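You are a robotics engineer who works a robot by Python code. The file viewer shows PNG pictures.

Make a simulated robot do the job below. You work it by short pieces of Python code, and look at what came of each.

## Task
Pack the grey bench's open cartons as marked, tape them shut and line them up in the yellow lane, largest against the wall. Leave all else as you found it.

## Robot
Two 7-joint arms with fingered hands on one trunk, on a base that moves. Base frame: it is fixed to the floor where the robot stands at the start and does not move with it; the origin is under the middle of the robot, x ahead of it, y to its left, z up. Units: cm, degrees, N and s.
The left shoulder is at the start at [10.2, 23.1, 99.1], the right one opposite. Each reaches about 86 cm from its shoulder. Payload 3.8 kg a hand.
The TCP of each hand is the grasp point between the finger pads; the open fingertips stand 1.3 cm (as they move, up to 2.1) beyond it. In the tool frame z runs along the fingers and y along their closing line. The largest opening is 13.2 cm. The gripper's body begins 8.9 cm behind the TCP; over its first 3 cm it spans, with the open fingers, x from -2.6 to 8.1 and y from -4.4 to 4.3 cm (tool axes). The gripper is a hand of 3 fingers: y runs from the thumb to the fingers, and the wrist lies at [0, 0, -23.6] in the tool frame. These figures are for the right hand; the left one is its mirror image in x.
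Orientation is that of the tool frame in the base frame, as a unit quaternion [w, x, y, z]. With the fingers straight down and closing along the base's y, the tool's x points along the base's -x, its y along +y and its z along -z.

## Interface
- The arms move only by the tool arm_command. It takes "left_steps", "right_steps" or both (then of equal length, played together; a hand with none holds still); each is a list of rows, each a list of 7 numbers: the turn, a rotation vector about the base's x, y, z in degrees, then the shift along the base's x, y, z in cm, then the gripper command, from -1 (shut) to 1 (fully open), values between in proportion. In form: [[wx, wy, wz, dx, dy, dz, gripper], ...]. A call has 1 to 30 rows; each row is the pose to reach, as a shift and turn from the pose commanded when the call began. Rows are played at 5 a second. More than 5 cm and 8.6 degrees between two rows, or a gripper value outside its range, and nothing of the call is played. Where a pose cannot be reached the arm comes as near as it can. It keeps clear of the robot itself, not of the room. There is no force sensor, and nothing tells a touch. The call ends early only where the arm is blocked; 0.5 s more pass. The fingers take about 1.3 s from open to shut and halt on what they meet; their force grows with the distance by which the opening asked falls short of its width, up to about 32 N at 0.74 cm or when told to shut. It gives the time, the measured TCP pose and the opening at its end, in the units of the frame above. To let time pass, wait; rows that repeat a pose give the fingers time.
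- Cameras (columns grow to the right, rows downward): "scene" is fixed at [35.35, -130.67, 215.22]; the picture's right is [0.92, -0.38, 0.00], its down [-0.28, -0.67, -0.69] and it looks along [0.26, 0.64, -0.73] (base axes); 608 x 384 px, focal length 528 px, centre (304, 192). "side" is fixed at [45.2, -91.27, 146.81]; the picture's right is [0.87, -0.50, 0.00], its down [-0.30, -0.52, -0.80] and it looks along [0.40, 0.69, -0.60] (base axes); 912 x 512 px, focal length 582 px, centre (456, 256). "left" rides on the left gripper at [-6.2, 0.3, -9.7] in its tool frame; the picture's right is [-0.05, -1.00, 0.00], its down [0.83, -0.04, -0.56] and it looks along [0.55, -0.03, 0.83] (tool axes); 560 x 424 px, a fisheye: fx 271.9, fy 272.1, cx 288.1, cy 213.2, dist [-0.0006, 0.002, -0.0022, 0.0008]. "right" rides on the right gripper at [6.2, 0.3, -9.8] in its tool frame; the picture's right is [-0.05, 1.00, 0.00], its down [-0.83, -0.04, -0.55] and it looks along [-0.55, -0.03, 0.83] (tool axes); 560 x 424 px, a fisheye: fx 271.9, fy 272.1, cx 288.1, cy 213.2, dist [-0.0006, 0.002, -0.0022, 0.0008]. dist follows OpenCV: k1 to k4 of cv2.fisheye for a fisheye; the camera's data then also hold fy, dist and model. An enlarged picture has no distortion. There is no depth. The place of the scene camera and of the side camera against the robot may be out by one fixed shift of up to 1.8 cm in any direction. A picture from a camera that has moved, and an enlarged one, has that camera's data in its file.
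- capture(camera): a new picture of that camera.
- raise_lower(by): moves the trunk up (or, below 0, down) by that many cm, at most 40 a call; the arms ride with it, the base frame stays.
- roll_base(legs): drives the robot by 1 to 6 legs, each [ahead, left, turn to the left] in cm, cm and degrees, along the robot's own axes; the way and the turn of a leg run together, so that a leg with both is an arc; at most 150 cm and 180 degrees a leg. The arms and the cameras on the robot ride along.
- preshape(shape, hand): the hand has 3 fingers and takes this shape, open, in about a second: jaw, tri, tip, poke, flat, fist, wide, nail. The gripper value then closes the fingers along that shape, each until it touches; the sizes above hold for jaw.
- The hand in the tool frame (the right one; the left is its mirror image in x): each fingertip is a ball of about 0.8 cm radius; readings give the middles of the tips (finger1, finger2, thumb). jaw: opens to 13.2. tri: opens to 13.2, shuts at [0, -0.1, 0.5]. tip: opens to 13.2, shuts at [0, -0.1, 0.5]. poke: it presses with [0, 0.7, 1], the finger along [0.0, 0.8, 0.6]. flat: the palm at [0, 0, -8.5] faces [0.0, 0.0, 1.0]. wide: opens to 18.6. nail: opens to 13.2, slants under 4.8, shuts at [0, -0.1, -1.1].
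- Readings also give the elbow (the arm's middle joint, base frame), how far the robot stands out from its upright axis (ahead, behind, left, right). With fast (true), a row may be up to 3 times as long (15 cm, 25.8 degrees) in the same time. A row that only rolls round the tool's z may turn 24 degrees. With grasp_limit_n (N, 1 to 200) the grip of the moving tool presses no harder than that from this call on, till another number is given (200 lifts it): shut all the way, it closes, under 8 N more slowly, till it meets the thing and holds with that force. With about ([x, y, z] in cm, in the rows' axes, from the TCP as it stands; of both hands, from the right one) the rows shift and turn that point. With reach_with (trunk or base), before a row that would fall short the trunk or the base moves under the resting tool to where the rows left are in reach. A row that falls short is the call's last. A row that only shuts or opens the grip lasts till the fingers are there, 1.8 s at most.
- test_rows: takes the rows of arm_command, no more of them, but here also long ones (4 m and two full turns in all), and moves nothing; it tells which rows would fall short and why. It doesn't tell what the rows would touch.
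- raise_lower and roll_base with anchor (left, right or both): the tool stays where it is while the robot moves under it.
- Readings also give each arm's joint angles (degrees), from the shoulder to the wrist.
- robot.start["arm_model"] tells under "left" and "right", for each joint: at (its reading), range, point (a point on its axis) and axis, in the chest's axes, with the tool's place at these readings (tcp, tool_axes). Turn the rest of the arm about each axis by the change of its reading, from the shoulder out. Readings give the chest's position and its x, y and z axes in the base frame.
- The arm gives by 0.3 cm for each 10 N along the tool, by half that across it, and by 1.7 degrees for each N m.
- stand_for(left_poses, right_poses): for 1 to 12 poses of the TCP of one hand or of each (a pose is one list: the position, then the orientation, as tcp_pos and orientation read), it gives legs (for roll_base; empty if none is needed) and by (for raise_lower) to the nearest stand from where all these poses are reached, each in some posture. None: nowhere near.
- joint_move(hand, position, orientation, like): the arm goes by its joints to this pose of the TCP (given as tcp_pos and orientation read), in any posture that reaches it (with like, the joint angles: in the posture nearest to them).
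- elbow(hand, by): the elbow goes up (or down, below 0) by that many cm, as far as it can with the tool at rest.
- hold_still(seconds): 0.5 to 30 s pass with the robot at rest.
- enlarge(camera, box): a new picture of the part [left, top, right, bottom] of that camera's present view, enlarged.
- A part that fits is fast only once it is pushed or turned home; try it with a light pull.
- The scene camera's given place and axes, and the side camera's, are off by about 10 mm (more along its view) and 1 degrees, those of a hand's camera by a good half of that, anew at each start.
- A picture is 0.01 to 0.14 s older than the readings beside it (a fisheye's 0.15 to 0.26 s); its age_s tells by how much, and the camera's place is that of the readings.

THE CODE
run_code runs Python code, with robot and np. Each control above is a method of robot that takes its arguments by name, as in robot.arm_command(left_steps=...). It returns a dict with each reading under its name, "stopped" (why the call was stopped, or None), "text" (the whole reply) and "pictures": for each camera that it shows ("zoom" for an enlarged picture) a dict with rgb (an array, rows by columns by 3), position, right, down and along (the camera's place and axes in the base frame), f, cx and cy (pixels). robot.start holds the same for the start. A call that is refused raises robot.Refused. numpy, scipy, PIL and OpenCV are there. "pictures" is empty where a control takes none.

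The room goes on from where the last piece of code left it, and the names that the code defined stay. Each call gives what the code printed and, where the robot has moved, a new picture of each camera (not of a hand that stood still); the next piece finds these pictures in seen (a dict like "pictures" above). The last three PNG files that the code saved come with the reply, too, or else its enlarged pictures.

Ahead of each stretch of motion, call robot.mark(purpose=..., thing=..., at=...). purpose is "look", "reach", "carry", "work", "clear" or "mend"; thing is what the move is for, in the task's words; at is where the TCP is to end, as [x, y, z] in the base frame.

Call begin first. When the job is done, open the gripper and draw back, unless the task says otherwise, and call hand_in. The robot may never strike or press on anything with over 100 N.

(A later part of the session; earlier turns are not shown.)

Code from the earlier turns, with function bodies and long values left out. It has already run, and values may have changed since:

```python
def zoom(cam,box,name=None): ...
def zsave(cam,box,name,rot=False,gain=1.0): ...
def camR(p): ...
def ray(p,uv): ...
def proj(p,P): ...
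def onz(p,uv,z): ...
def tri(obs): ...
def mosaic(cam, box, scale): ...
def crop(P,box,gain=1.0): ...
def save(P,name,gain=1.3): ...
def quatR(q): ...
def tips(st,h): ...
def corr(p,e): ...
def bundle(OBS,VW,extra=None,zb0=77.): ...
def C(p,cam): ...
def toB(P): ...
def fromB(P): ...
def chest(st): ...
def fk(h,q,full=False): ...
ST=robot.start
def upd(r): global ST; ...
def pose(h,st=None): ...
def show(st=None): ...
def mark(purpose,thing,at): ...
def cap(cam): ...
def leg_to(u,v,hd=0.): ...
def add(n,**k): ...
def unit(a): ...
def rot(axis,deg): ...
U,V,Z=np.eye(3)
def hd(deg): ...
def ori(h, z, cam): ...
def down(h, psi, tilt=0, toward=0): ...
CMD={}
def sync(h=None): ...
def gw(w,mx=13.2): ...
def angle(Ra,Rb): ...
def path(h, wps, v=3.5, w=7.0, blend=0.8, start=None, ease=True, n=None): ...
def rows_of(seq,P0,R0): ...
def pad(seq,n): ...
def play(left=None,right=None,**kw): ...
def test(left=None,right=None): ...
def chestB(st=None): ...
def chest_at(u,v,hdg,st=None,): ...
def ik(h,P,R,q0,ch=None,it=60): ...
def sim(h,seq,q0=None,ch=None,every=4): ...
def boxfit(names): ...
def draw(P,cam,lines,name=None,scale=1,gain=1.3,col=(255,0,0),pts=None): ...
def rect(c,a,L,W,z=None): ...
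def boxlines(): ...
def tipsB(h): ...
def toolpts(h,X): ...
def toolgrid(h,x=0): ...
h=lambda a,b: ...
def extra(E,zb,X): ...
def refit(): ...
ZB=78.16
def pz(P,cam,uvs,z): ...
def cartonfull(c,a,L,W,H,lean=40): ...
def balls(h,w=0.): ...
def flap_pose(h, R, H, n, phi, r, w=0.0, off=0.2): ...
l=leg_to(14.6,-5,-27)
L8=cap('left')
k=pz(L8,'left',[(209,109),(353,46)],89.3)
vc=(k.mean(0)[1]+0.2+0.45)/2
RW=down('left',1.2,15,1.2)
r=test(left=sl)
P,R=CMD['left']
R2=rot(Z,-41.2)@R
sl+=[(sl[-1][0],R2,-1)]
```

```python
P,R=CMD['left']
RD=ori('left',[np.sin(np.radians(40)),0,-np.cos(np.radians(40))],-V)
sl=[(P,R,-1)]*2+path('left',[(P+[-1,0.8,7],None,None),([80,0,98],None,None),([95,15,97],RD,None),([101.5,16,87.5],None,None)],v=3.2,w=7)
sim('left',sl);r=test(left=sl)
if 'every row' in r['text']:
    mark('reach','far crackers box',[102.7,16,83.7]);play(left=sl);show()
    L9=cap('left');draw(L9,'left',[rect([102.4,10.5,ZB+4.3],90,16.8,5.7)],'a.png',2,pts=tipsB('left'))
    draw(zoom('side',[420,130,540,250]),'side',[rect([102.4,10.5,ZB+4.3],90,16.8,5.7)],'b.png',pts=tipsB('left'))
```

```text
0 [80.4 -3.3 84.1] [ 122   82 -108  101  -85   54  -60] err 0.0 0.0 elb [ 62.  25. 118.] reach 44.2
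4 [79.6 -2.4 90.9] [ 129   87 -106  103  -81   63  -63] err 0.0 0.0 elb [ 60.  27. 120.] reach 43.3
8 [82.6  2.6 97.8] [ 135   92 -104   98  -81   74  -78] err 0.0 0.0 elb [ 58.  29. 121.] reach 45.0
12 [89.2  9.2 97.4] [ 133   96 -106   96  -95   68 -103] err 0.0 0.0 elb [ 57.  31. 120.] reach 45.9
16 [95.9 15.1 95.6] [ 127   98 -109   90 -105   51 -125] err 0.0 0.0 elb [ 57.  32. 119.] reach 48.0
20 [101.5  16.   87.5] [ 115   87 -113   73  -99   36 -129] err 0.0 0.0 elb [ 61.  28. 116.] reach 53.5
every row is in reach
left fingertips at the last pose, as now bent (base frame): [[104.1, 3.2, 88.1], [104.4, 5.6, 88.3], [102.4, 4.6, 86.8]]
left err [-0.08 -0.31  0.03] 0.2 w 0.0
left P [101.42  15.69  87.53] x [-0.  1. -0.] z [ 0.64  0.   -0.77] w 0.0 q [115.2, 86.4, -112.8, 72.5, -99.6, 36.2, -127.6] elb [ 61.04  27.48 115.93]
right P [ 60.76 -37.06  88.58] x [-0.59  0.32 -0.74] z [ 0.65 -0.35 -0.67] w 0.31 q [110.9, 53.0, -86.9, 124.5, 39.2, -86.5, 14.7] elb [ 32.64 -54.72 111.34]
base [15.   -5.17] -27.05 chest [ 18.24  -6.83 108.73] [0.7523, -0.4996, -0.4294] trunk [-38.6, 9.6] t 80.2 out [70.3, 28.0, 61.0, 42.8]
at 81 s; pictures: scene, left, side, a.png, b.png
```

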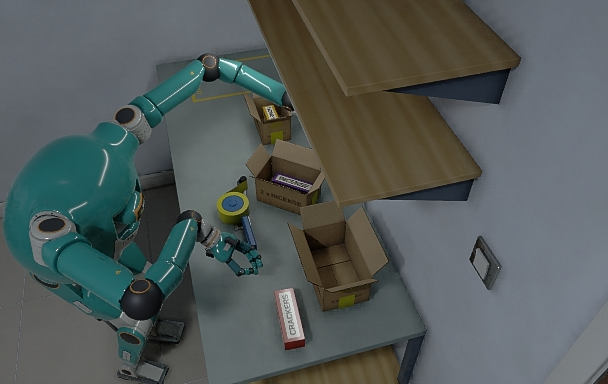

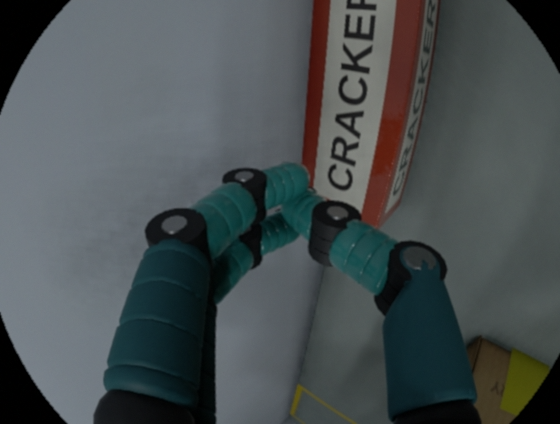

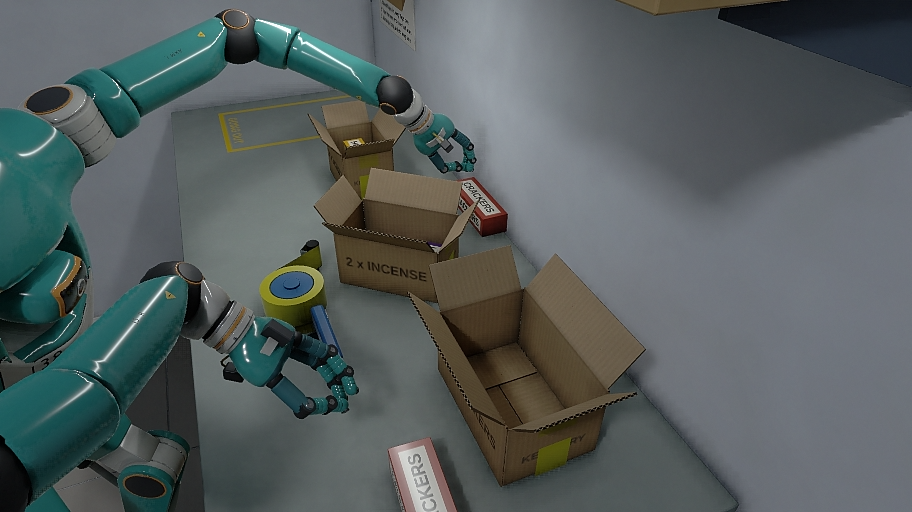

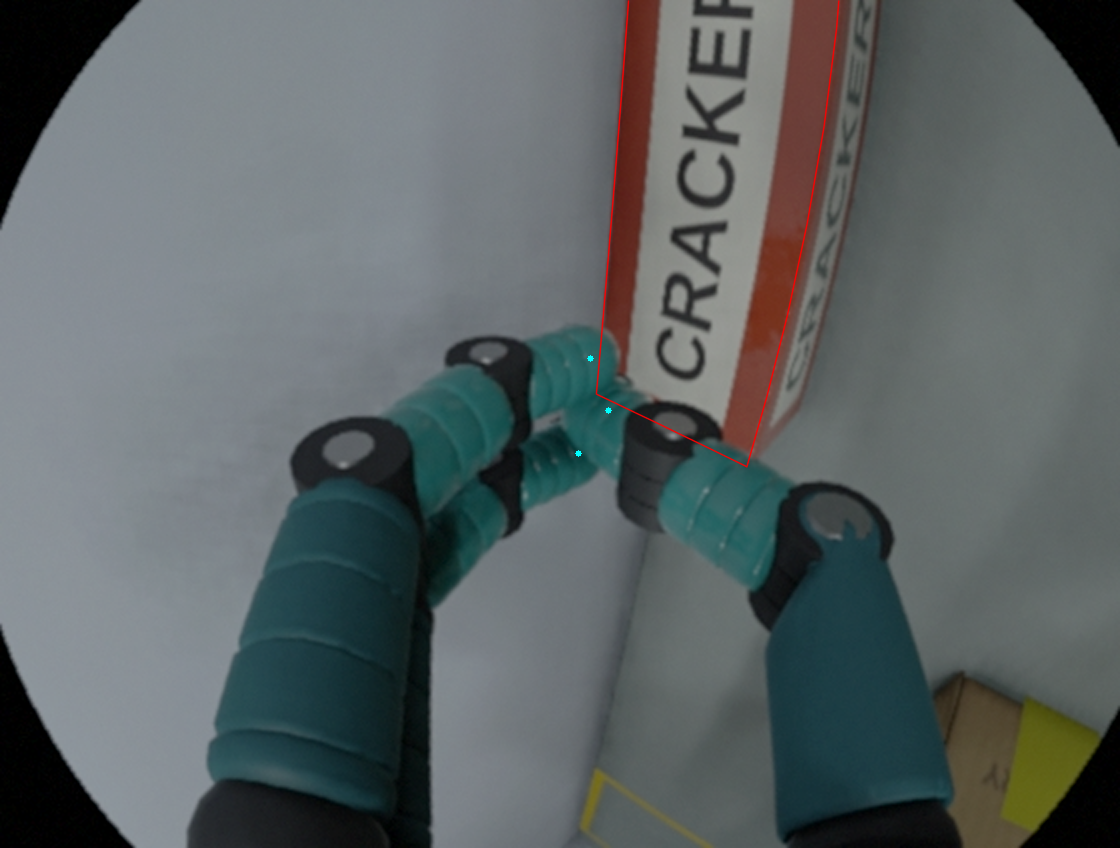

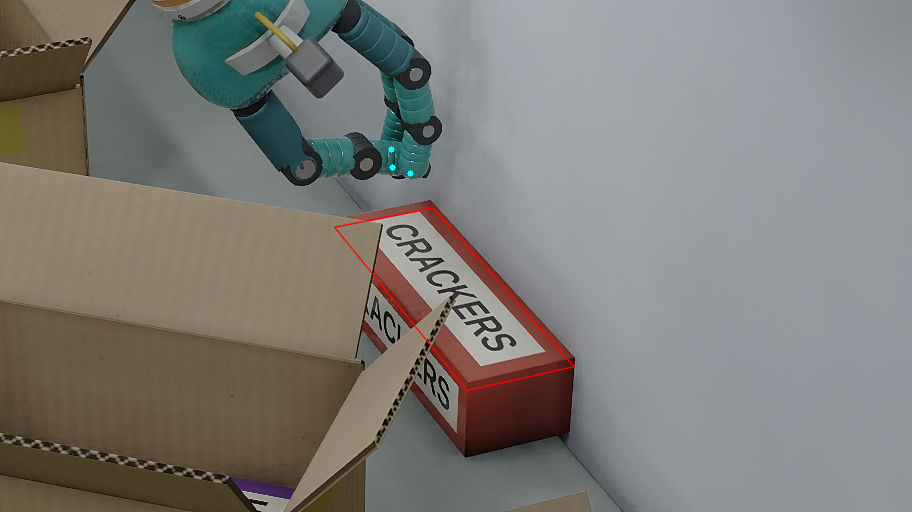

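```python
mark('work','far crackers box',[93,16,83.6])
sl=path('left',[([102.9,16,85],None,None),([102.9,16,83.65],None,None)],v=1.5,blend=0.3)
play(left=sl)
print(pose('left')[0],ST['left_fingertips'])
sl=path('left',[([93,16,83.65],None,None)],v=1.4)
play(left=sl);show()
save(zoom('side',[400,130,540,260]),'b.png')
```

```text
left err [ 0.03 -0.22  0.16] 0.4 w 0.0
[102.93  15.78  83.81] [[-1.09, 0.27, 0.49], [1.24, 0.37, 0.34], [0.03, -0.2, 0.3]]
left err [ 0.08 -0.23 -0.11] 0.4 w 0.0
left P [93.08 15.77 83.54] x [-0.01  1.   -0.  ] z [ 0.65  0.   -0.76] w 0.0 q [113.5, 96.4, -114.3, 97.0, -124.4, 38.9, -101.8] elb [ 57.46  32.26 116.45]
right P [ 60.76 -37.07  88.6 ] x [-0.59  0.32 -0.74] z [ 0.65 -0.35 -0.67] w 0.31 q [110.8, 52.9, -87.0, 124.4, 39.0, -86.4, 14.7] elb [ 32.08 -54.7  111.51]
base [15.   -5.17] -27.05 chest [ 18.19  -6.71 108.89] [0.753, -0.5001, -0.4277] trunk [-38.6, 9.6] t 84.9 out [62.7, 28.0, 59.7, 42.8]
at 85 s; pictures: scene, left, side, b.png
```

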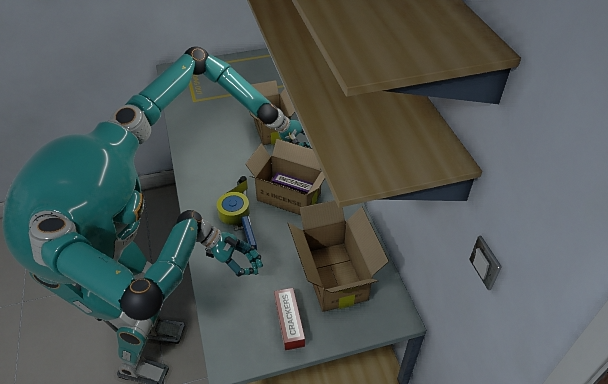

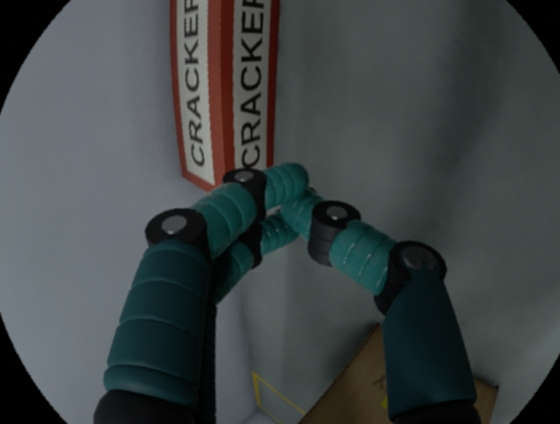

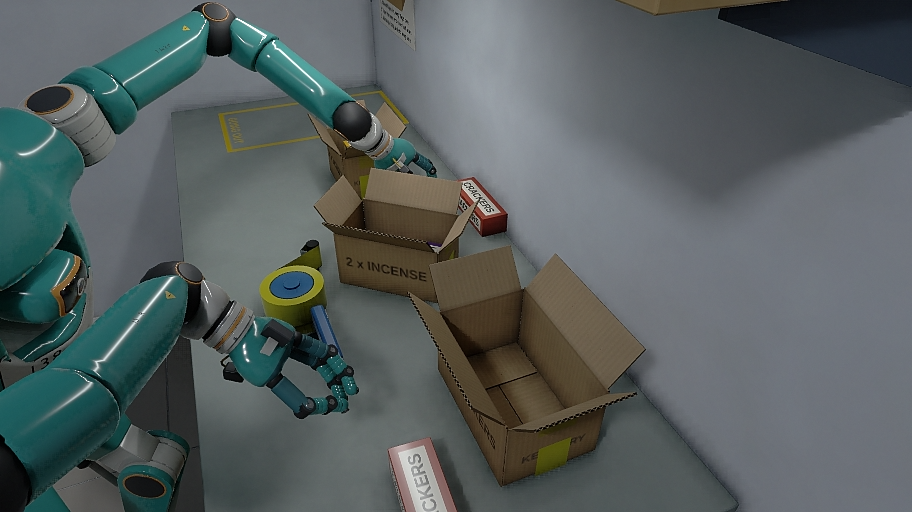

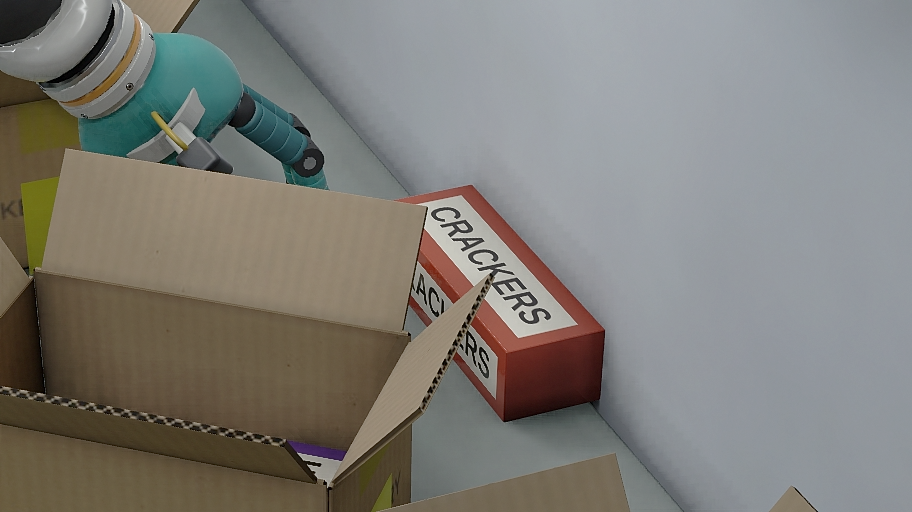

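```python
mark('mend','far crackers box',[93,16,83.05])
sl=path('left',[([97,16,85],None,None),([103.0,16,85],None,None),([103.1,16,83.0],None,None)],v=2.2,blend=0.3)
sl+=[sl[-1]]
play(left=sl)
print(pose('left')[0],ST['left_fingertips'])
sl=path('left',[([99.5,16,83.0],None,None)],v=1.2)
play(left=sl);print(pose('left')[0],ST['left_fingertips'])
save(zoom('side',[400,130,540,260]),'b.png')
```

```text
left err [ 0.   -0.25  0.45] 0.4 w 0.0
[103.1   15.75  83.45] [[-1.27, 0.35, 0.51], [1.16, 0.56, 0.45], [0.02, 0.06, 0.18]]
left err [ 0.17 -0.16  0.56] 0.7 w 0.0
[99.67 15.84 83.56] [[-1.19, 0.48, 0.61], [1.2, 0.52, 0.49], [0.02, 0.06, 0.18]]
at 89 s; pictures: scene, left, side, b.png
```

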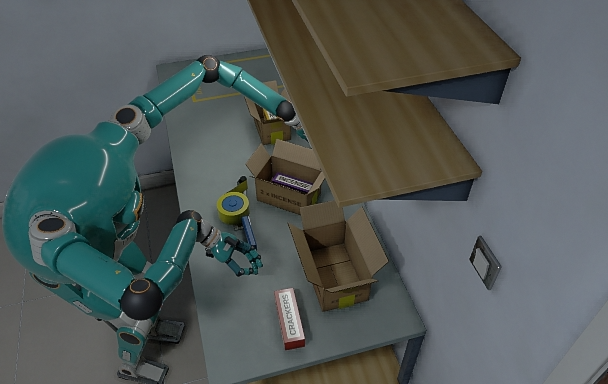

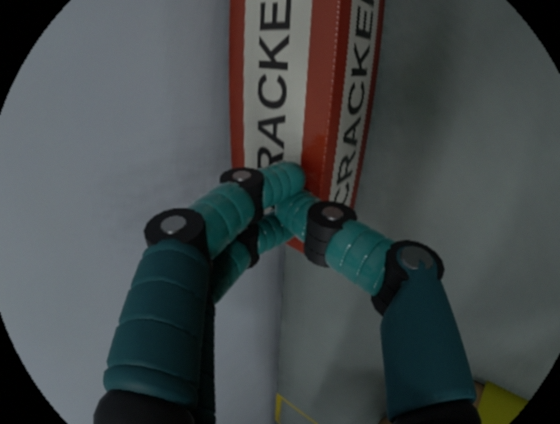

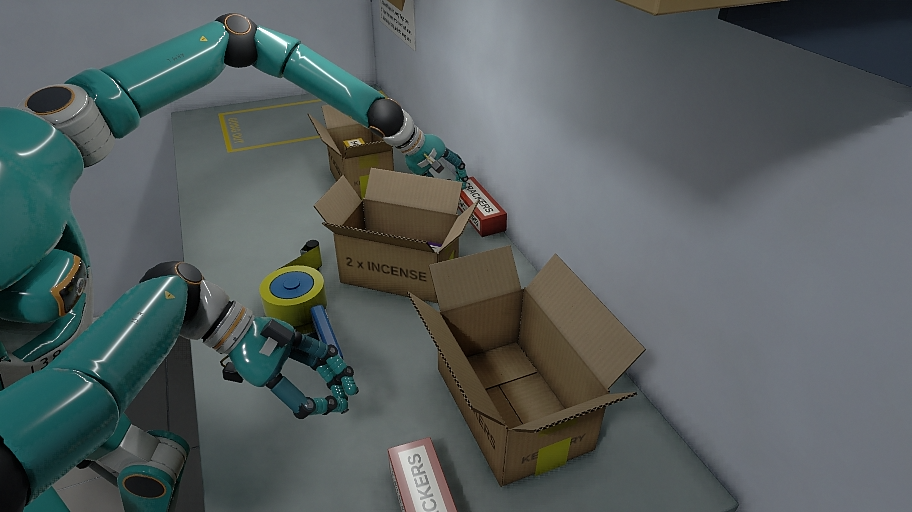

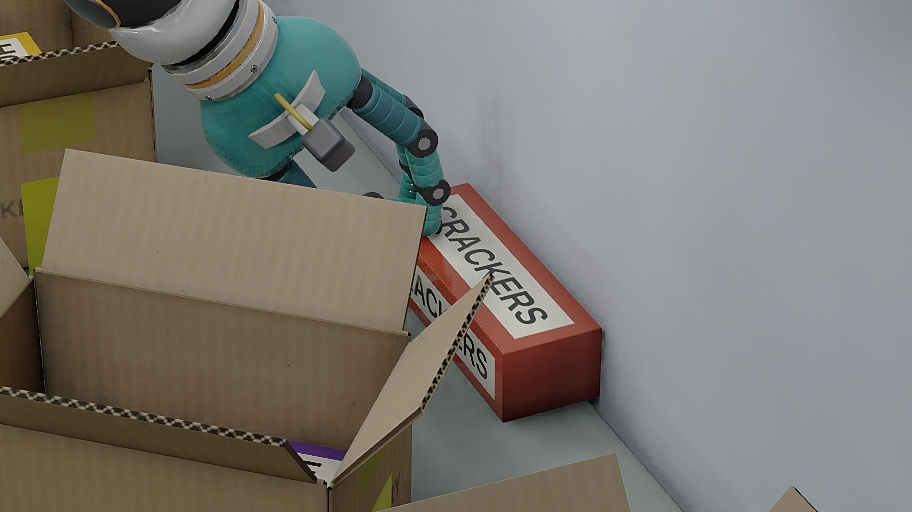

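```python
Zh=zoom('side',[400,130,540,260]);c=C(Zh,'side');P,R=pose('left')
for nm,uv,x in [('f base',(362,93),-2.2),('f PIP',(426,142),-2.3),('f DIP',(439,192),-2.2),('f tip',(429,224),-1.2)]:
    o,d=ray(c,uv);o=R.T@(toB(o)-P);d=R.T@toB(d);print(nm,o+d*(x-o[0])/d[0])
mark('mend','far crackers box',[96.5,14.8,80.8])
sl=path('left',[([99.8,16.5,84.8],None,None),([102.3,22.2,84.6],None,None),([102.3,22.2,80.8],None,None)],v=2.2,blend=0.3)
sl+=path('left',[([102.3,20.7,80.8],None,None),([96.5,14.8,80.8],None,None)],v=1.1,start=sl[-1],blend=0.3)
play(left=sl);show()
save(zoom('side',[400,130,540,260]),'b.png')
```

```text
f base [-2.2   3.41 -9.35]
f PIP [-2.3   3.89 -4.29]
f DIP [-2.2   2.42 -1.23]
f tip [-1.2   0.69  0.6 ]
left err [-0.07 -0.19 -0.03] 0.5 w 0.0
left P [96.43 14.61 80.77] x [-0.01  1.    0.  ] z [ 0.65  0.   -0.76] w 0.0 q [114.2, 88.2, -119.8, 86.6, -121.2, 32.7, -101.3] elb [ 60.57  28.83 115.18]
right P [ 60.85 -37.03  88.67] x [-0.59  0.32 -0.74] z [ 0.65 -0.35 -0.67] w 0.31 q [111.4, 53.2, -86.5, 124.7, 39.6, -86.8, 14.5] elb [ 32.37 -54.7  111.21]
base [15.   -5.17] -27.05 chest [ 18.36  -6.7  108.36] [0.7503, -0.4983, -0.4345] trunk [-38.6, 9.6] t 93.8 out [66.3, 28.0, 57.8, 42.8]
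at 94 s; pictures: scene, left, side, b.png
```

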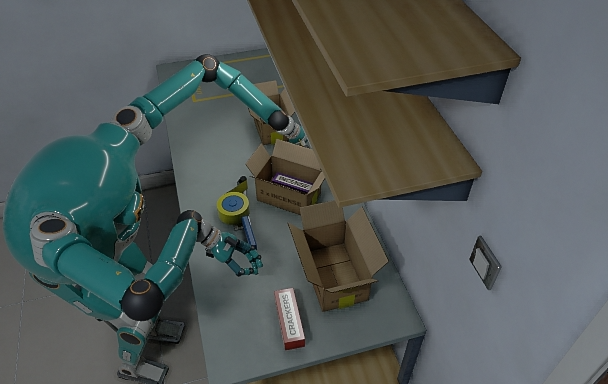

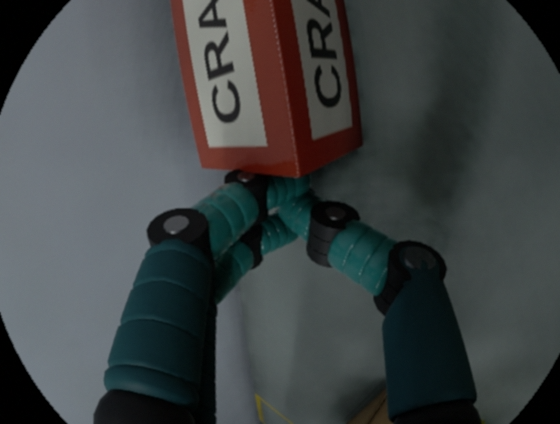

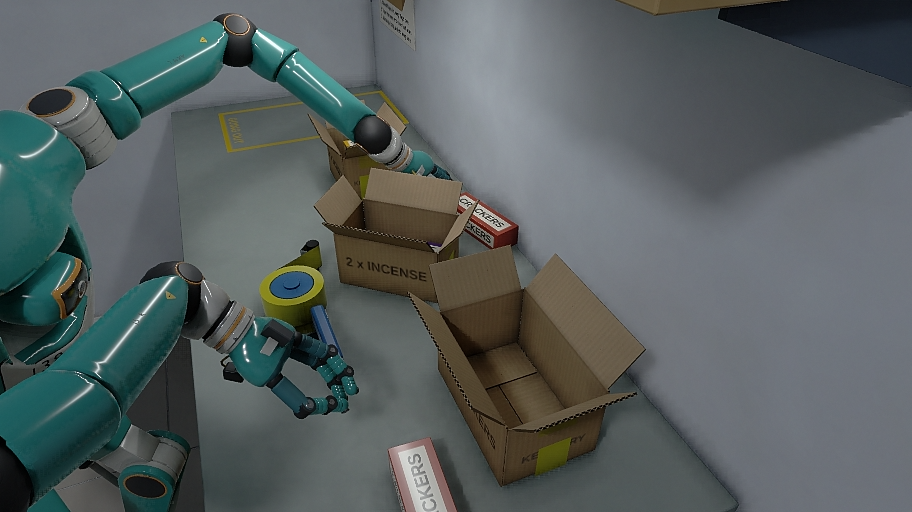

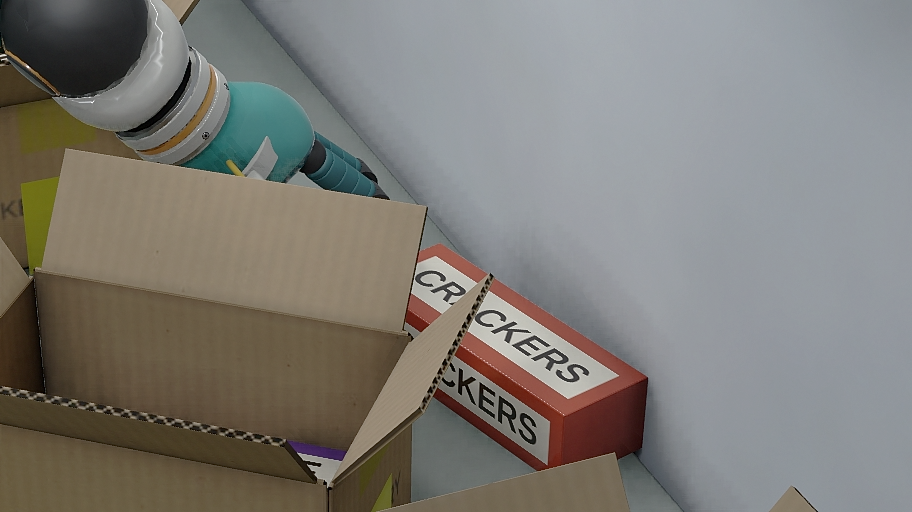

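```python
Zh=zoom('side',[400,130,540,260]);L10=cap('left')
a=pz(Zh,'side',[(439,243),(648,377),(565,415)],ZB+4.3);print(a)
b=pz(L10,'left',[(203,168),(298,179),(172,5),(272,5)],ZB+4.3);print(b,pz(L10,'left',[(361,145)],ZB))
d=a[0]-a[1];print(np.degrees(np.arctan2(d[1],d[0])),np.linalg.norm(d));d=b[0]-b[2];print(np.degrees(np.arctan2(d[1],d[0])))
print(pz(Zh,'side',[(66,149),(427,207),(492,275),(422,415)],94.0))
```

```text
[[101.04  14.24  82.46]
 [105.69  -2.05  82.46]
 [100.24  -3.56  82.46]]
[[101.01  13.65  82.46]
 [ 95.53  12.24  82.46]
 [103.26   5.97  82.46]
 [ 96.95   6.96  82.46]] [[95.49 12.04 78.16]]
105.94440363911751 16.933732444354078
106.37050003287086
[[ 79.63  11.25  94.  ]
 [ 93.85  -0.45  94.  ]
 [ 94.17  -7.18  94.  ]
 [ 86.94 -16.19  94.  ]]
at 96 s; pictures: 156_zoom.png
```

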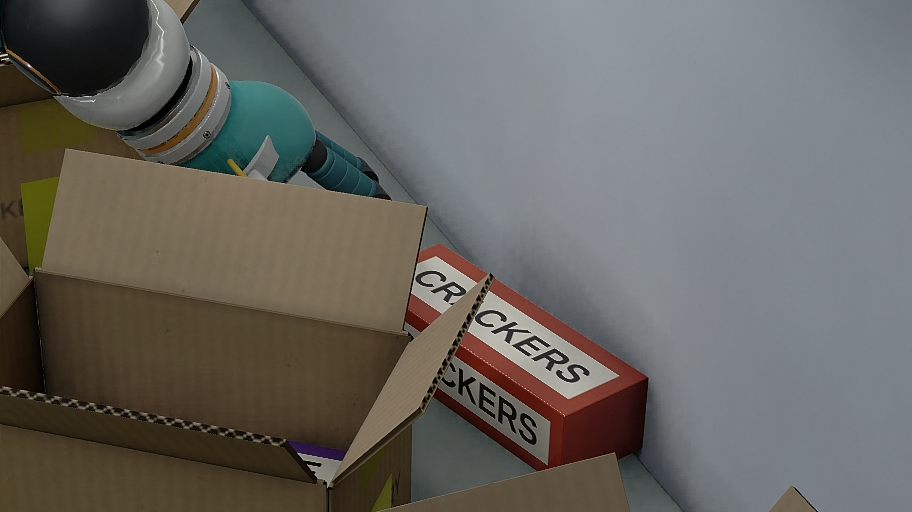

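```python
def finger(w):
    ty=w/2+0.8 if w>0.25 else 0.4
    py=np.interp(w,[0,3.4,7.4,13.2],[4.0,4.9,5.55,5.8]);B=np.array([3.2,-9.3]);Pp=np.array([py,-9.3+np.sqrt(5.1**2-(py-3.2)**2)]);T=np.array([ty,0.48])
    d=np.linalg.norm(T-Pp);e=(T-Pp)/d;a=min((3.4**2-2.5**2+d*d)/(2*d),3.4);hh=np.sqrt(max(3.4**2-a*a,0))
    D=Pp+e*a+np.array([e[1],-e[0]])*hh
    return B,Pp,D,T
def handmodel(h,w):
    s=1 if h=='right' else -1;B,Pp,D,T=finger(w);out=[]
    for nm,x,sg in (('f1',1.2*s,1),('f2',-1.2*s,1),('th',0,-1)):
        for p,r,l in ((B,1.15,'base'),((2*B+Pp)/3,1.1,'prox'),((B+2*Pp)/3,1.1,'prox'),(Pp,1.05,'pip'),((Pp+D)/2,.95,'mid'),(D,.95,'dip'),((D+T)/2,.85,'dist'),(T,.8,'tip')):
            out.append((nm+l,[x,sg*p[0],p[1]],r))
    for y in (-1.8,0,1.8):
        for z in (-11,-12.5): out.append(('palm',[0,y,z],2.8))
    for z in (-15,-17.5,-20): out.append(('neck',[0,0,z],3.7))
    out.append(('wrist',[0,0,-23.6],4.6))
    out+= [('cam',[6.7*s,0,-10.3],1.6),('cam',[7.2*s,0,-11.6],1.6),('cam',[4.3*s,0,-11.6],1.0),('dummy',[-3.6*s,0,-11],1.2),('dummy',[-3.6*s,0,-13],1.2)]
    return [o[0] for o in out],np.array([o[1] for o in out],float),np.array([o[2] for o in out])
def obox(c,R,half): return (np.array(c,float),np.array(R,float),np.array(half,float))
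def sdf(b,X):
    q=np.abs((X-b[0])@b[1])-b[2];return np.linalg.norm(np.maximum(q,0),axis=1)+np.minimum(q.max(1),0)
DIM={'I':(19.1,12.45,11.15),'H':(16.5,11.1,10.9),'C':(22.1,14.25,12.1)}
def carton_obs(k,c,a,phi=(41,41,41,41),solid=False):
    # flaps in the order: +e end, -e end, +f side, -f side; phi from upright, + outward
    L,W,H=DIM[k];e,f=hd(a),hd(a+90);c=np.array([c[0],c[1],ZB]);o={};F=W/2-0.12
    if solid: o[k+'body']=obox(c+Z*H/2,np.c_[e,f,Z],[L/2,W/2,H/2])
    for i,(n,t,dist,ln) in enumerate(((e,f,L/2,W/2),(-e,f,L/2,W/2),(f,e,W/2,L/2),(-f,e,W/2,L/2))):
        if not solid: o[k+'wall%d'%i]=obox(c+n*(dist-.15)+Z*H/2,np.c_[n,t,Z],[.15,ln,H/2])
        if phi is not None and phi[i] is not None:
            p=np.radians(phi[i]);d=n*np.sin(p)+Z*np.cos(p);m=n*np.cos(p)-Z*np.sin(p)
            o[k+'flap%d'%i]=obox(c+n*(dist-.15)+Z*H+d*F/2,np.c_[m,t,d],[.15,ln-(.55 if i<2 else .3),F/2])
    return o
WALL={'wall':obox([115.2,0,100],np.eye(3),[10,200,100]),'bench':obox([73,15,ZB-5],np.eye(3),[31.5,80,5]),'shelf':obox([90,15,141.5],np.eye(3),[16,80,2]),'lwall':obox([60,105,100],np.eye(3),[100,10,100])}
def clear(h,seq,obs,thr=1.0,quiet=False):
    res={}
    for i,(P,R,g) in enumerate(seq):
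        w=(g+1)/2*13.2;nm,X,r=handmodel(h,w);X=P+X@R.T
        for k,b in (obs(i) if callable(obs) else obs).items():
            d=sdf(b,X)-r;j=d.argmin()
            if k not in res or d[j]<res[k][0]: res[k]=(round(float(d[j]),2),i,nm[j])
    res={k:v for k,v in res.items() if v[0]<thr}
    if not quiet: print(h,'clearance',res)
    return res
c2c=np.array([100.62,4.86,ZB+2.15]);c2a=106.2
OB={**WALL,**carton_obs('I',(80.1,-2.9),-40),**carton_obs('H',(82.9,34.9),90.5),'c2':obox(c2c,rot(Z,c2a),[8.42,2.85,2.15])}
e=hd(c2a);f=hd(c2a-90)
RG=rot(e,-14)@down('left',c2a-180,24,c2a-180);print(RG[:,2])
PG=c2c+e*5.3-f*0.35;PG[2]=80.95
sl=path('left',[([96,16,82],None,None),([95,15,87.5],None,gw(4)),(PG-RG[:,2]*5.5,RG,gw(7.6)),(PG,None,None)],v=1.8,w=6,blend=0.4)
print(PG);clear('left',sl[2:],OB,1.5);sim('left',sl);test(left=sl);
```

```text
[ 0.33 -0.33 -0.89]
[98.81  9.85 80.95]
left clearance {'wall': (-0.06, 12, 'f1dip'), 'bench': (0.45, 12, 'thtip'), 'c2': (0.34, 11, 'f1tip')}
0 [96.3 15.2 81.2] [ 115   89 -120   87 -120   33 -103] err 0.0 0.0 elb [ 60.  29. 115.] reach 49.0
4 [95.1 15.  87.2] [ 123   96 -119   93 -114   41 -111] err 0.0 0.0 elb [ 58.  31. 117.] reach 47.1
8 [96.3 12.8 86.4] [ 118   90 -113   74  -69   41 -141] err 0.0 0.0 elb [ 60.  29. 116.] reach 53.1
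12 [98.1 10.6 82.8] [ 107   80 -106   55  -46   46 -156] err 0.0 0.0 elb [ 63.  25. 113.] reach 57.7
14 [98.8  9.9 81. ] [ 104   77 -105   51  -44   46 -158] err 0.0 0.0 elb [ 63.  24. 111.] reach 58.5
every row is in reach
left fingertips at the last pose, as now bent (base frame): [[99.8, -2.5, 81.0], [99.7, -0.2, 80.2], [99.2, -1.3, 80.7]]
at 98 s; pictures: scene, side
```

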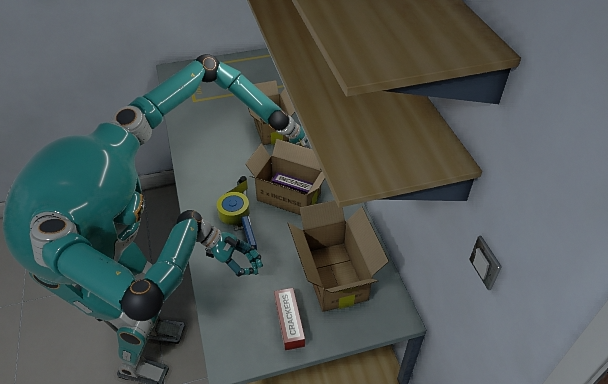

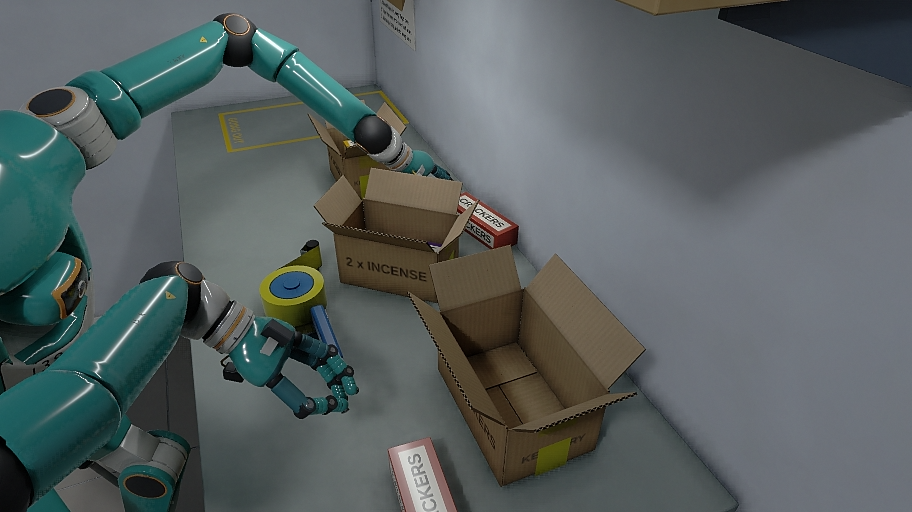

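```python
PG=c2c+e*5.7-f*0.35;PG[2]=81.0
sl=path('left',[([96,16,82],None,None),([95,15,87.5],None,gw(4)),(PG-RG[:,2]*5.5,RG,gw(7.5)),(PG,None,None)],v=1.8,w=6,blend=0.4)
clear('left',sl[2:],OB,1.5)
mark('reach','far crackers box',PG)
play(left=sl);show();print(ST['left_fingertips'])
save(zoom('side',[400,130,540,260]),'b.png')
```

```text
left clearance {'wall': (0.09, 12, 'f1dip'), 'bench': (0.51, 12, 'thtip'), 'c2': (0.29, 11, 'f1tip')}
left err [ 0.04 -0.14  0.12] 0.3 w 7.48
left P [98.73 10.09 81.12] x [-0.16  0.91 -0.39] z [ 0.33 -0.33 -0.89] w 7.48 q [102.0, 77.2, -102.6, 50.6, -46.1, 46.2, -158.4] elb [ 63.29  24.27 110.84]
right P [ 60.84 -37.03  88.69] x [-0.59  0.32 -0.74] z [ 0.65 -0.35 -0.67] w 0.31 q [111.0, 53.0, -86.8, 124.5, 39.2, -86.6, 14.6] elb [ 32.32 -55.04 111.6 ]
base [14.99 -5.17] -27.05 chest [ 18.31  -6.73 108.56] [0.7522, -0.4995, -0.4298] trunk [-38.6, 9.6] t 101.6 out [73.1, 28.0, 60.3, 42.8]
[[-1.18, 4.5, 0.65], [1.21, 4.45, 0.47], [0.02, -4.53, 0.51]]
at 102 s; pictures: scene, left, side, b.png
```

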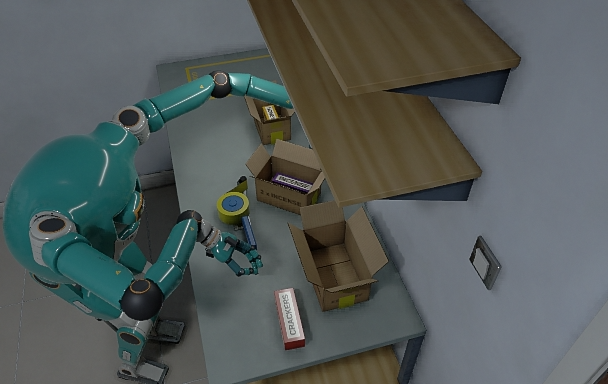

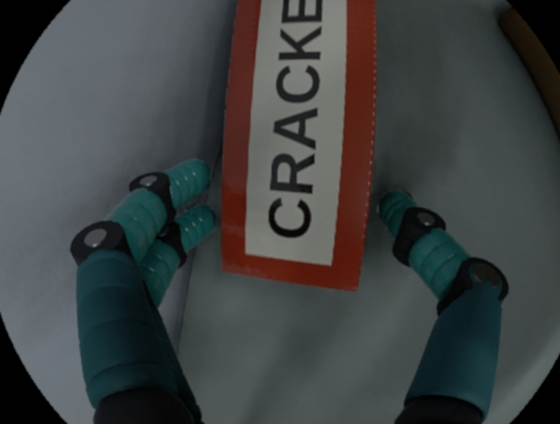

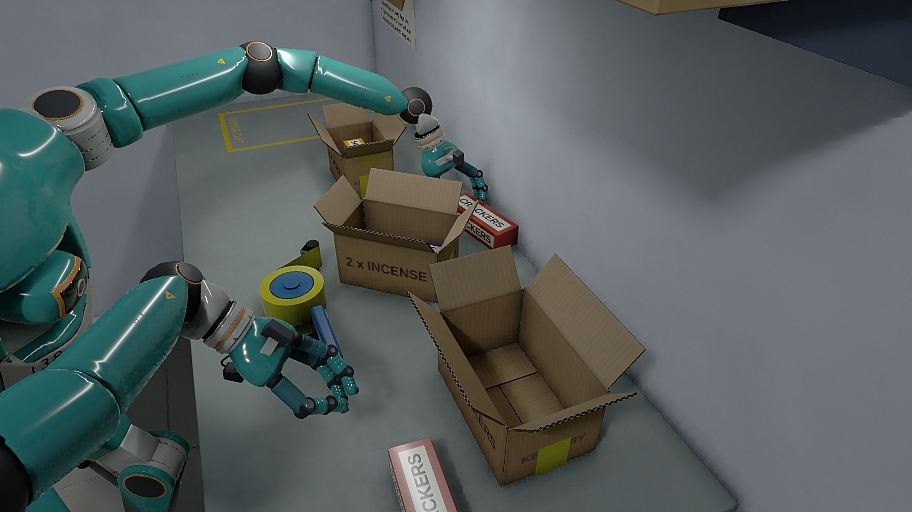

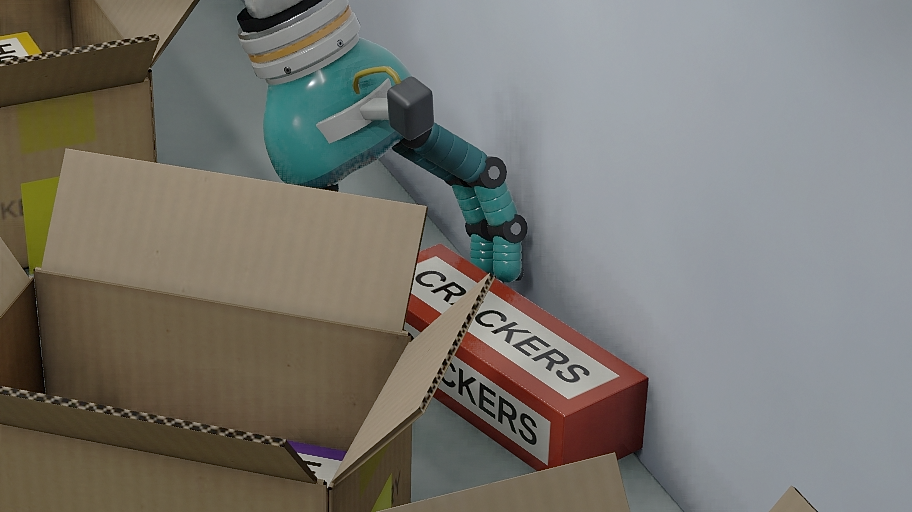

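```python
P,R=CMD['left'];P1=P+[0,0,-0.3]
Q=np.array([90.8,14.3,80.8]);R2=rot(Z,30)@R
a2=c2a+30;e2=hd(a2);f2=hd(a2-90)
cc=Q-e2*5.7+f2*0.2
R3=down('left',a2-180,22,a2-180)
s1=[(P1,R,gw(6.5)),(P1,R,-1)]
s2=path('left',[([96.5,11.8,80.85],rot(Z,7)@R,None),(Q,R2,None)],start=s1[-1],v=1.8,w=5)
s3=[(Q,R2,gw(7.6))]*3
s3+=path('left',[([cc[0],cc[1],80.9],R3,None)],start=s3[-1],v=1.8,w=5)
OB2={k:v for k,v in OB.items() if k!='c2'}
clear('left',[(p,r,gw(5.5)) for p,r,g in s2],OB2,2);clear('left',s3,{**OB2,'c2':obox([cc[0],cc[1],ZB+2.15],rot(Z,a2),[8.42,2.85,2.15])},2)
mark('work','far crackers box',Q)
play(left=s1,grasp_limit_n=15);play(left=s2);show()
L11=cap('left');draw(L11,'left',[rect([cc[0],cc[1],ZB+4.3],a2,16.8,5.7)],'a.png',2,pts=tipsB('left'));
```

```text
left clearance {'wall': (1.24, 0, 'f1dip'), 'bench': (0.49, 0, 'thtip')}
left clearance {'bench': (0.3, 0, 'thtip'), 'c2': (0.6, 0, 'f1tip')}
left err [ 0.05 -0.22  0.09] 0.3 w 5.39
left err [ 0.04 -0.17 -0.11] 0.4 w 5.4
left P [90.84 14.13 80.69] x [-0.59  0.7  -0.4 ] z [ 0.45 -0.13 -0.88] w 5.4 q [120.2, 93.5, -124.1, 90.0, -90.6, 32.7, -84.0] elb [ 58.46  31.09 116.92]
right P [ 60.84 -37.04  88.69] x [-0.59  0.32 -0.74] z [ 0.65 -0.35 -0.67] w 0.31 q [111.0, 53.0, -86.8, 124.5, 39.2, -86.5, 14.6] elb [ 32.32 -55.04 111.6 ]
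base [15.   -5.17] -27.05 chest [ 18.31  -6.73 108.56] [0.7522, -0.4995, -0.4297] trunk [-38.6, 9.6] t 105.6 out [62.2, 28.0, 58.6, 42.8]
at 106 s; pictures: scene, left, side, a.png
```

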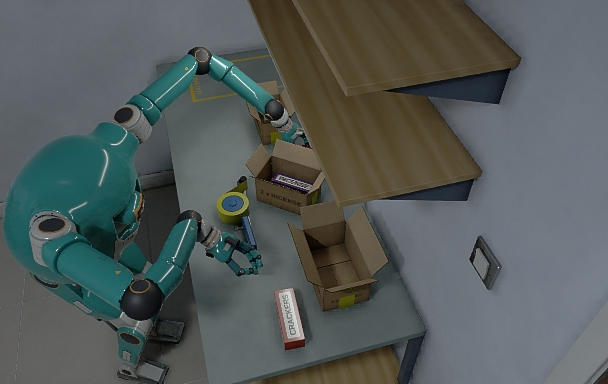

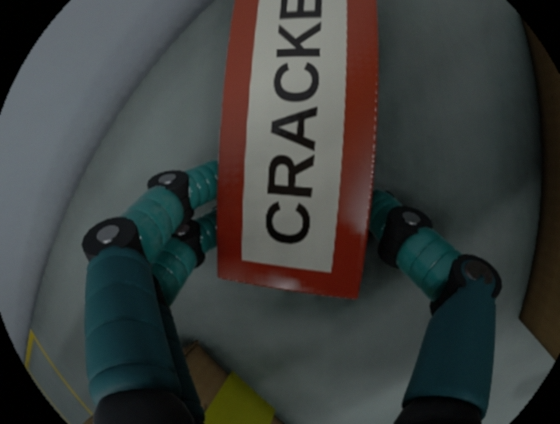

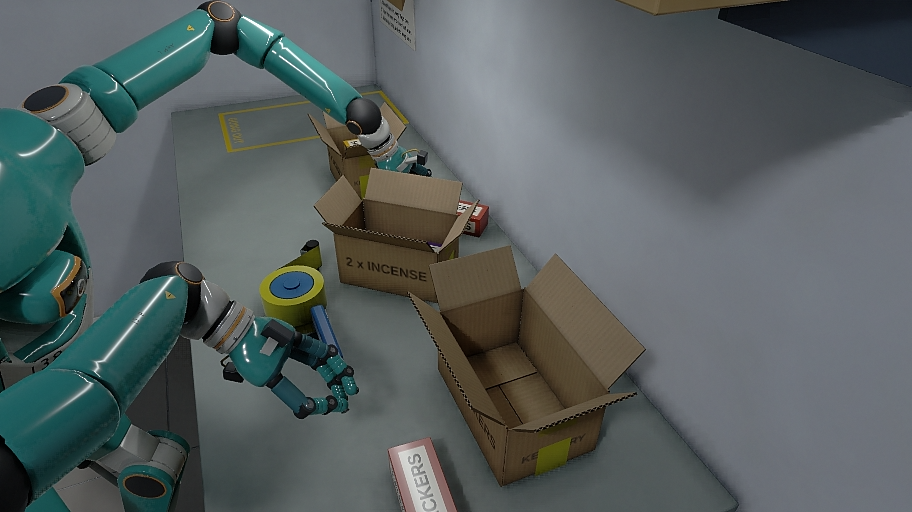

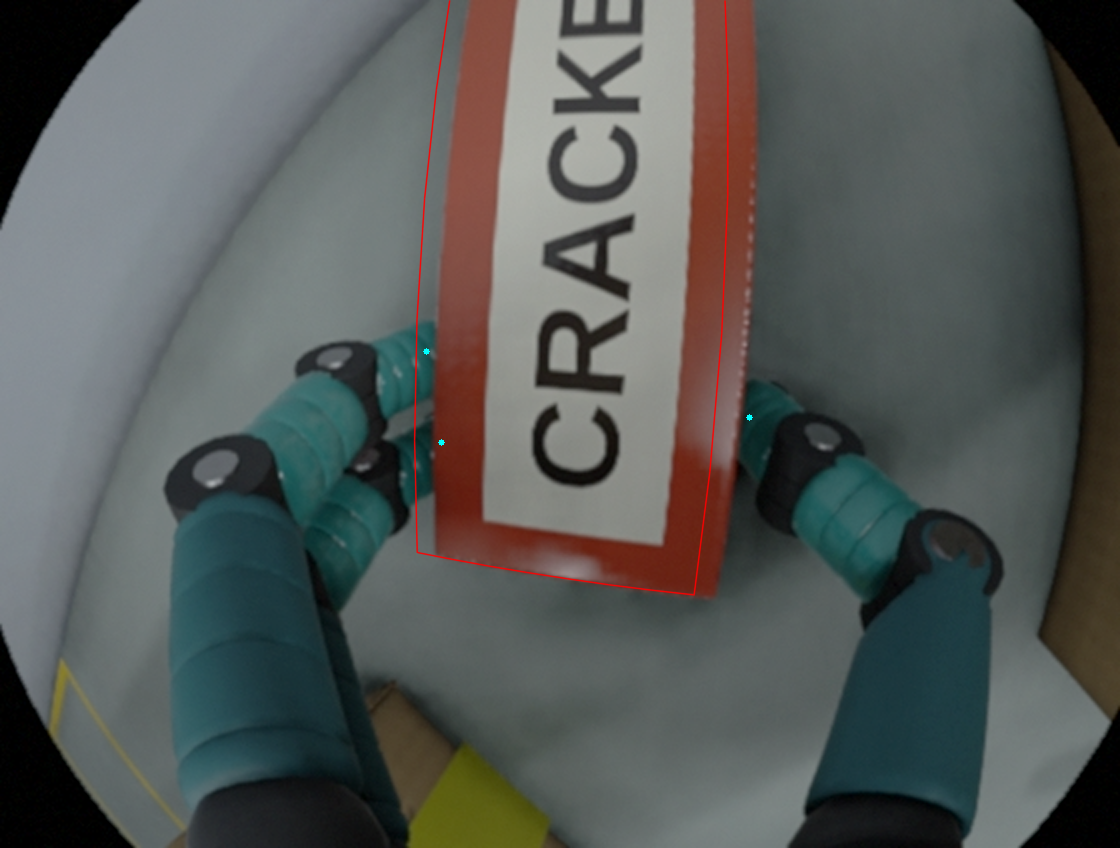

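```python
cc=Q-e2*5.7-f2*0.25
s3=[(Q,R2,gw(7.8))]*3
s3+=path('left',[([cc[0],cc[1],81.0],R3,None)],start=s3[-1],v=1.8,w=5)
s3+=[(s3[-1][0],R3,-1)]
mark('reach','far crackers box',s3[-1][0])
play(left=s3,grasp_limit_n=20)
if 5.0<ST['left_width']<5.9:
    P=CMD['left'][0]
    sl=path('left',[(P+[0.3,0.3,9],None,None),(P+[-2,-1,20],None,None),([72,-6,101],None,None)])
    sr=path('right',[([56,-42,94],None,None),([47.7,-49.4,93],down('right',49.6),gw(8.5))],w=8)
    sim('right',sr);r=test(left=sl,right=sr)
    if 'every row' in r['text']:
        mark('carry','far crackers box',[72,-6,101]);play(left=sl,right=sr);show()
```

```text
left err [-0.12 -0.03 -0.07] 0.1 w 5.13
0 [ 60.2 -37.5  89.4] [112  55 -86 127  40 -87  14] err 0.0 0.0 elb [ 32. -55. 112.] reach 33.2
4 [ 55.  -42.9  93.9] [114  68 -81 133  53 -89  19] err 0.0 0.0 elb [ 26. -58. 115.] reach 30.3
8 [ 52.6 -45.   93.6] [114  68 -75 125  70 -95  37] err 0.0 0.0 elb [ 26. -58. 115.] reach 34.0
12 [ 50.2 -47.1  93.3] [111  71 -71 116  85 -96  53] err 0.0 0.0 elb [ 24. -59. 115.] reach 38.0
16 [ 47.9 -49.2  93. ] [107  77 -68 108  99 -94  67] err 0.0 0.0 elb [ 20. -60. 114.] reach 41.4
17 [ 47.7 -49.4  93. ] [107  78 -68 107 100 -93  68] err 0.0 0.0 elb [ 20. -61. 114.] reach 41.7
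every row is in reach
left fingertips at the last pose, as now bent (base frame): [[74.4, -12.8, 101.0], [73.0, -11.1, 100.1], [68.4, -16.3, 100.6]]
right fingertips at the last pose, as now bent (base frame): [[43.5, -54.3, 92.5], [41.8, -56.0, 92.5], [41.3, -53.8, 92.6]]
left err [-0.08 -0.13  0.05] 0.1 w 5.18
right err [ 0.03 -0.21 -0.1 ] 0.4 w 8.26
left P [ 71.92  -6.13 101.05] x [-0.67  0.64 -0.38] z [ 0.27 -0.26 -0.93] w 5.18 q [146.7, 91.4, -106.8, 118.1, -79.2, 68.5, -52.1] elb [ 57.22  28.61 123.55]
right P [ 47.73 -49.61  92.9 ] x [ 0.65  0.76 -0.  ] z [ 0. -0. -1.] w 8.26 q [106.2, 77.4, -67.2, 106.8, 99.6, -93.3, 68.0] elb [ 20.02 -60.65 114.42]
base [15.   -5.17] -27.05 chest [ 18.32  -6.73 108.55] [0.7521, -0.4995, -0.43] trunk [-38.6, 9.6] t 114.1 out [57.2, 28.0, 57.0, 53.9]
at 114 s; pictures: scene, right, left, side
```

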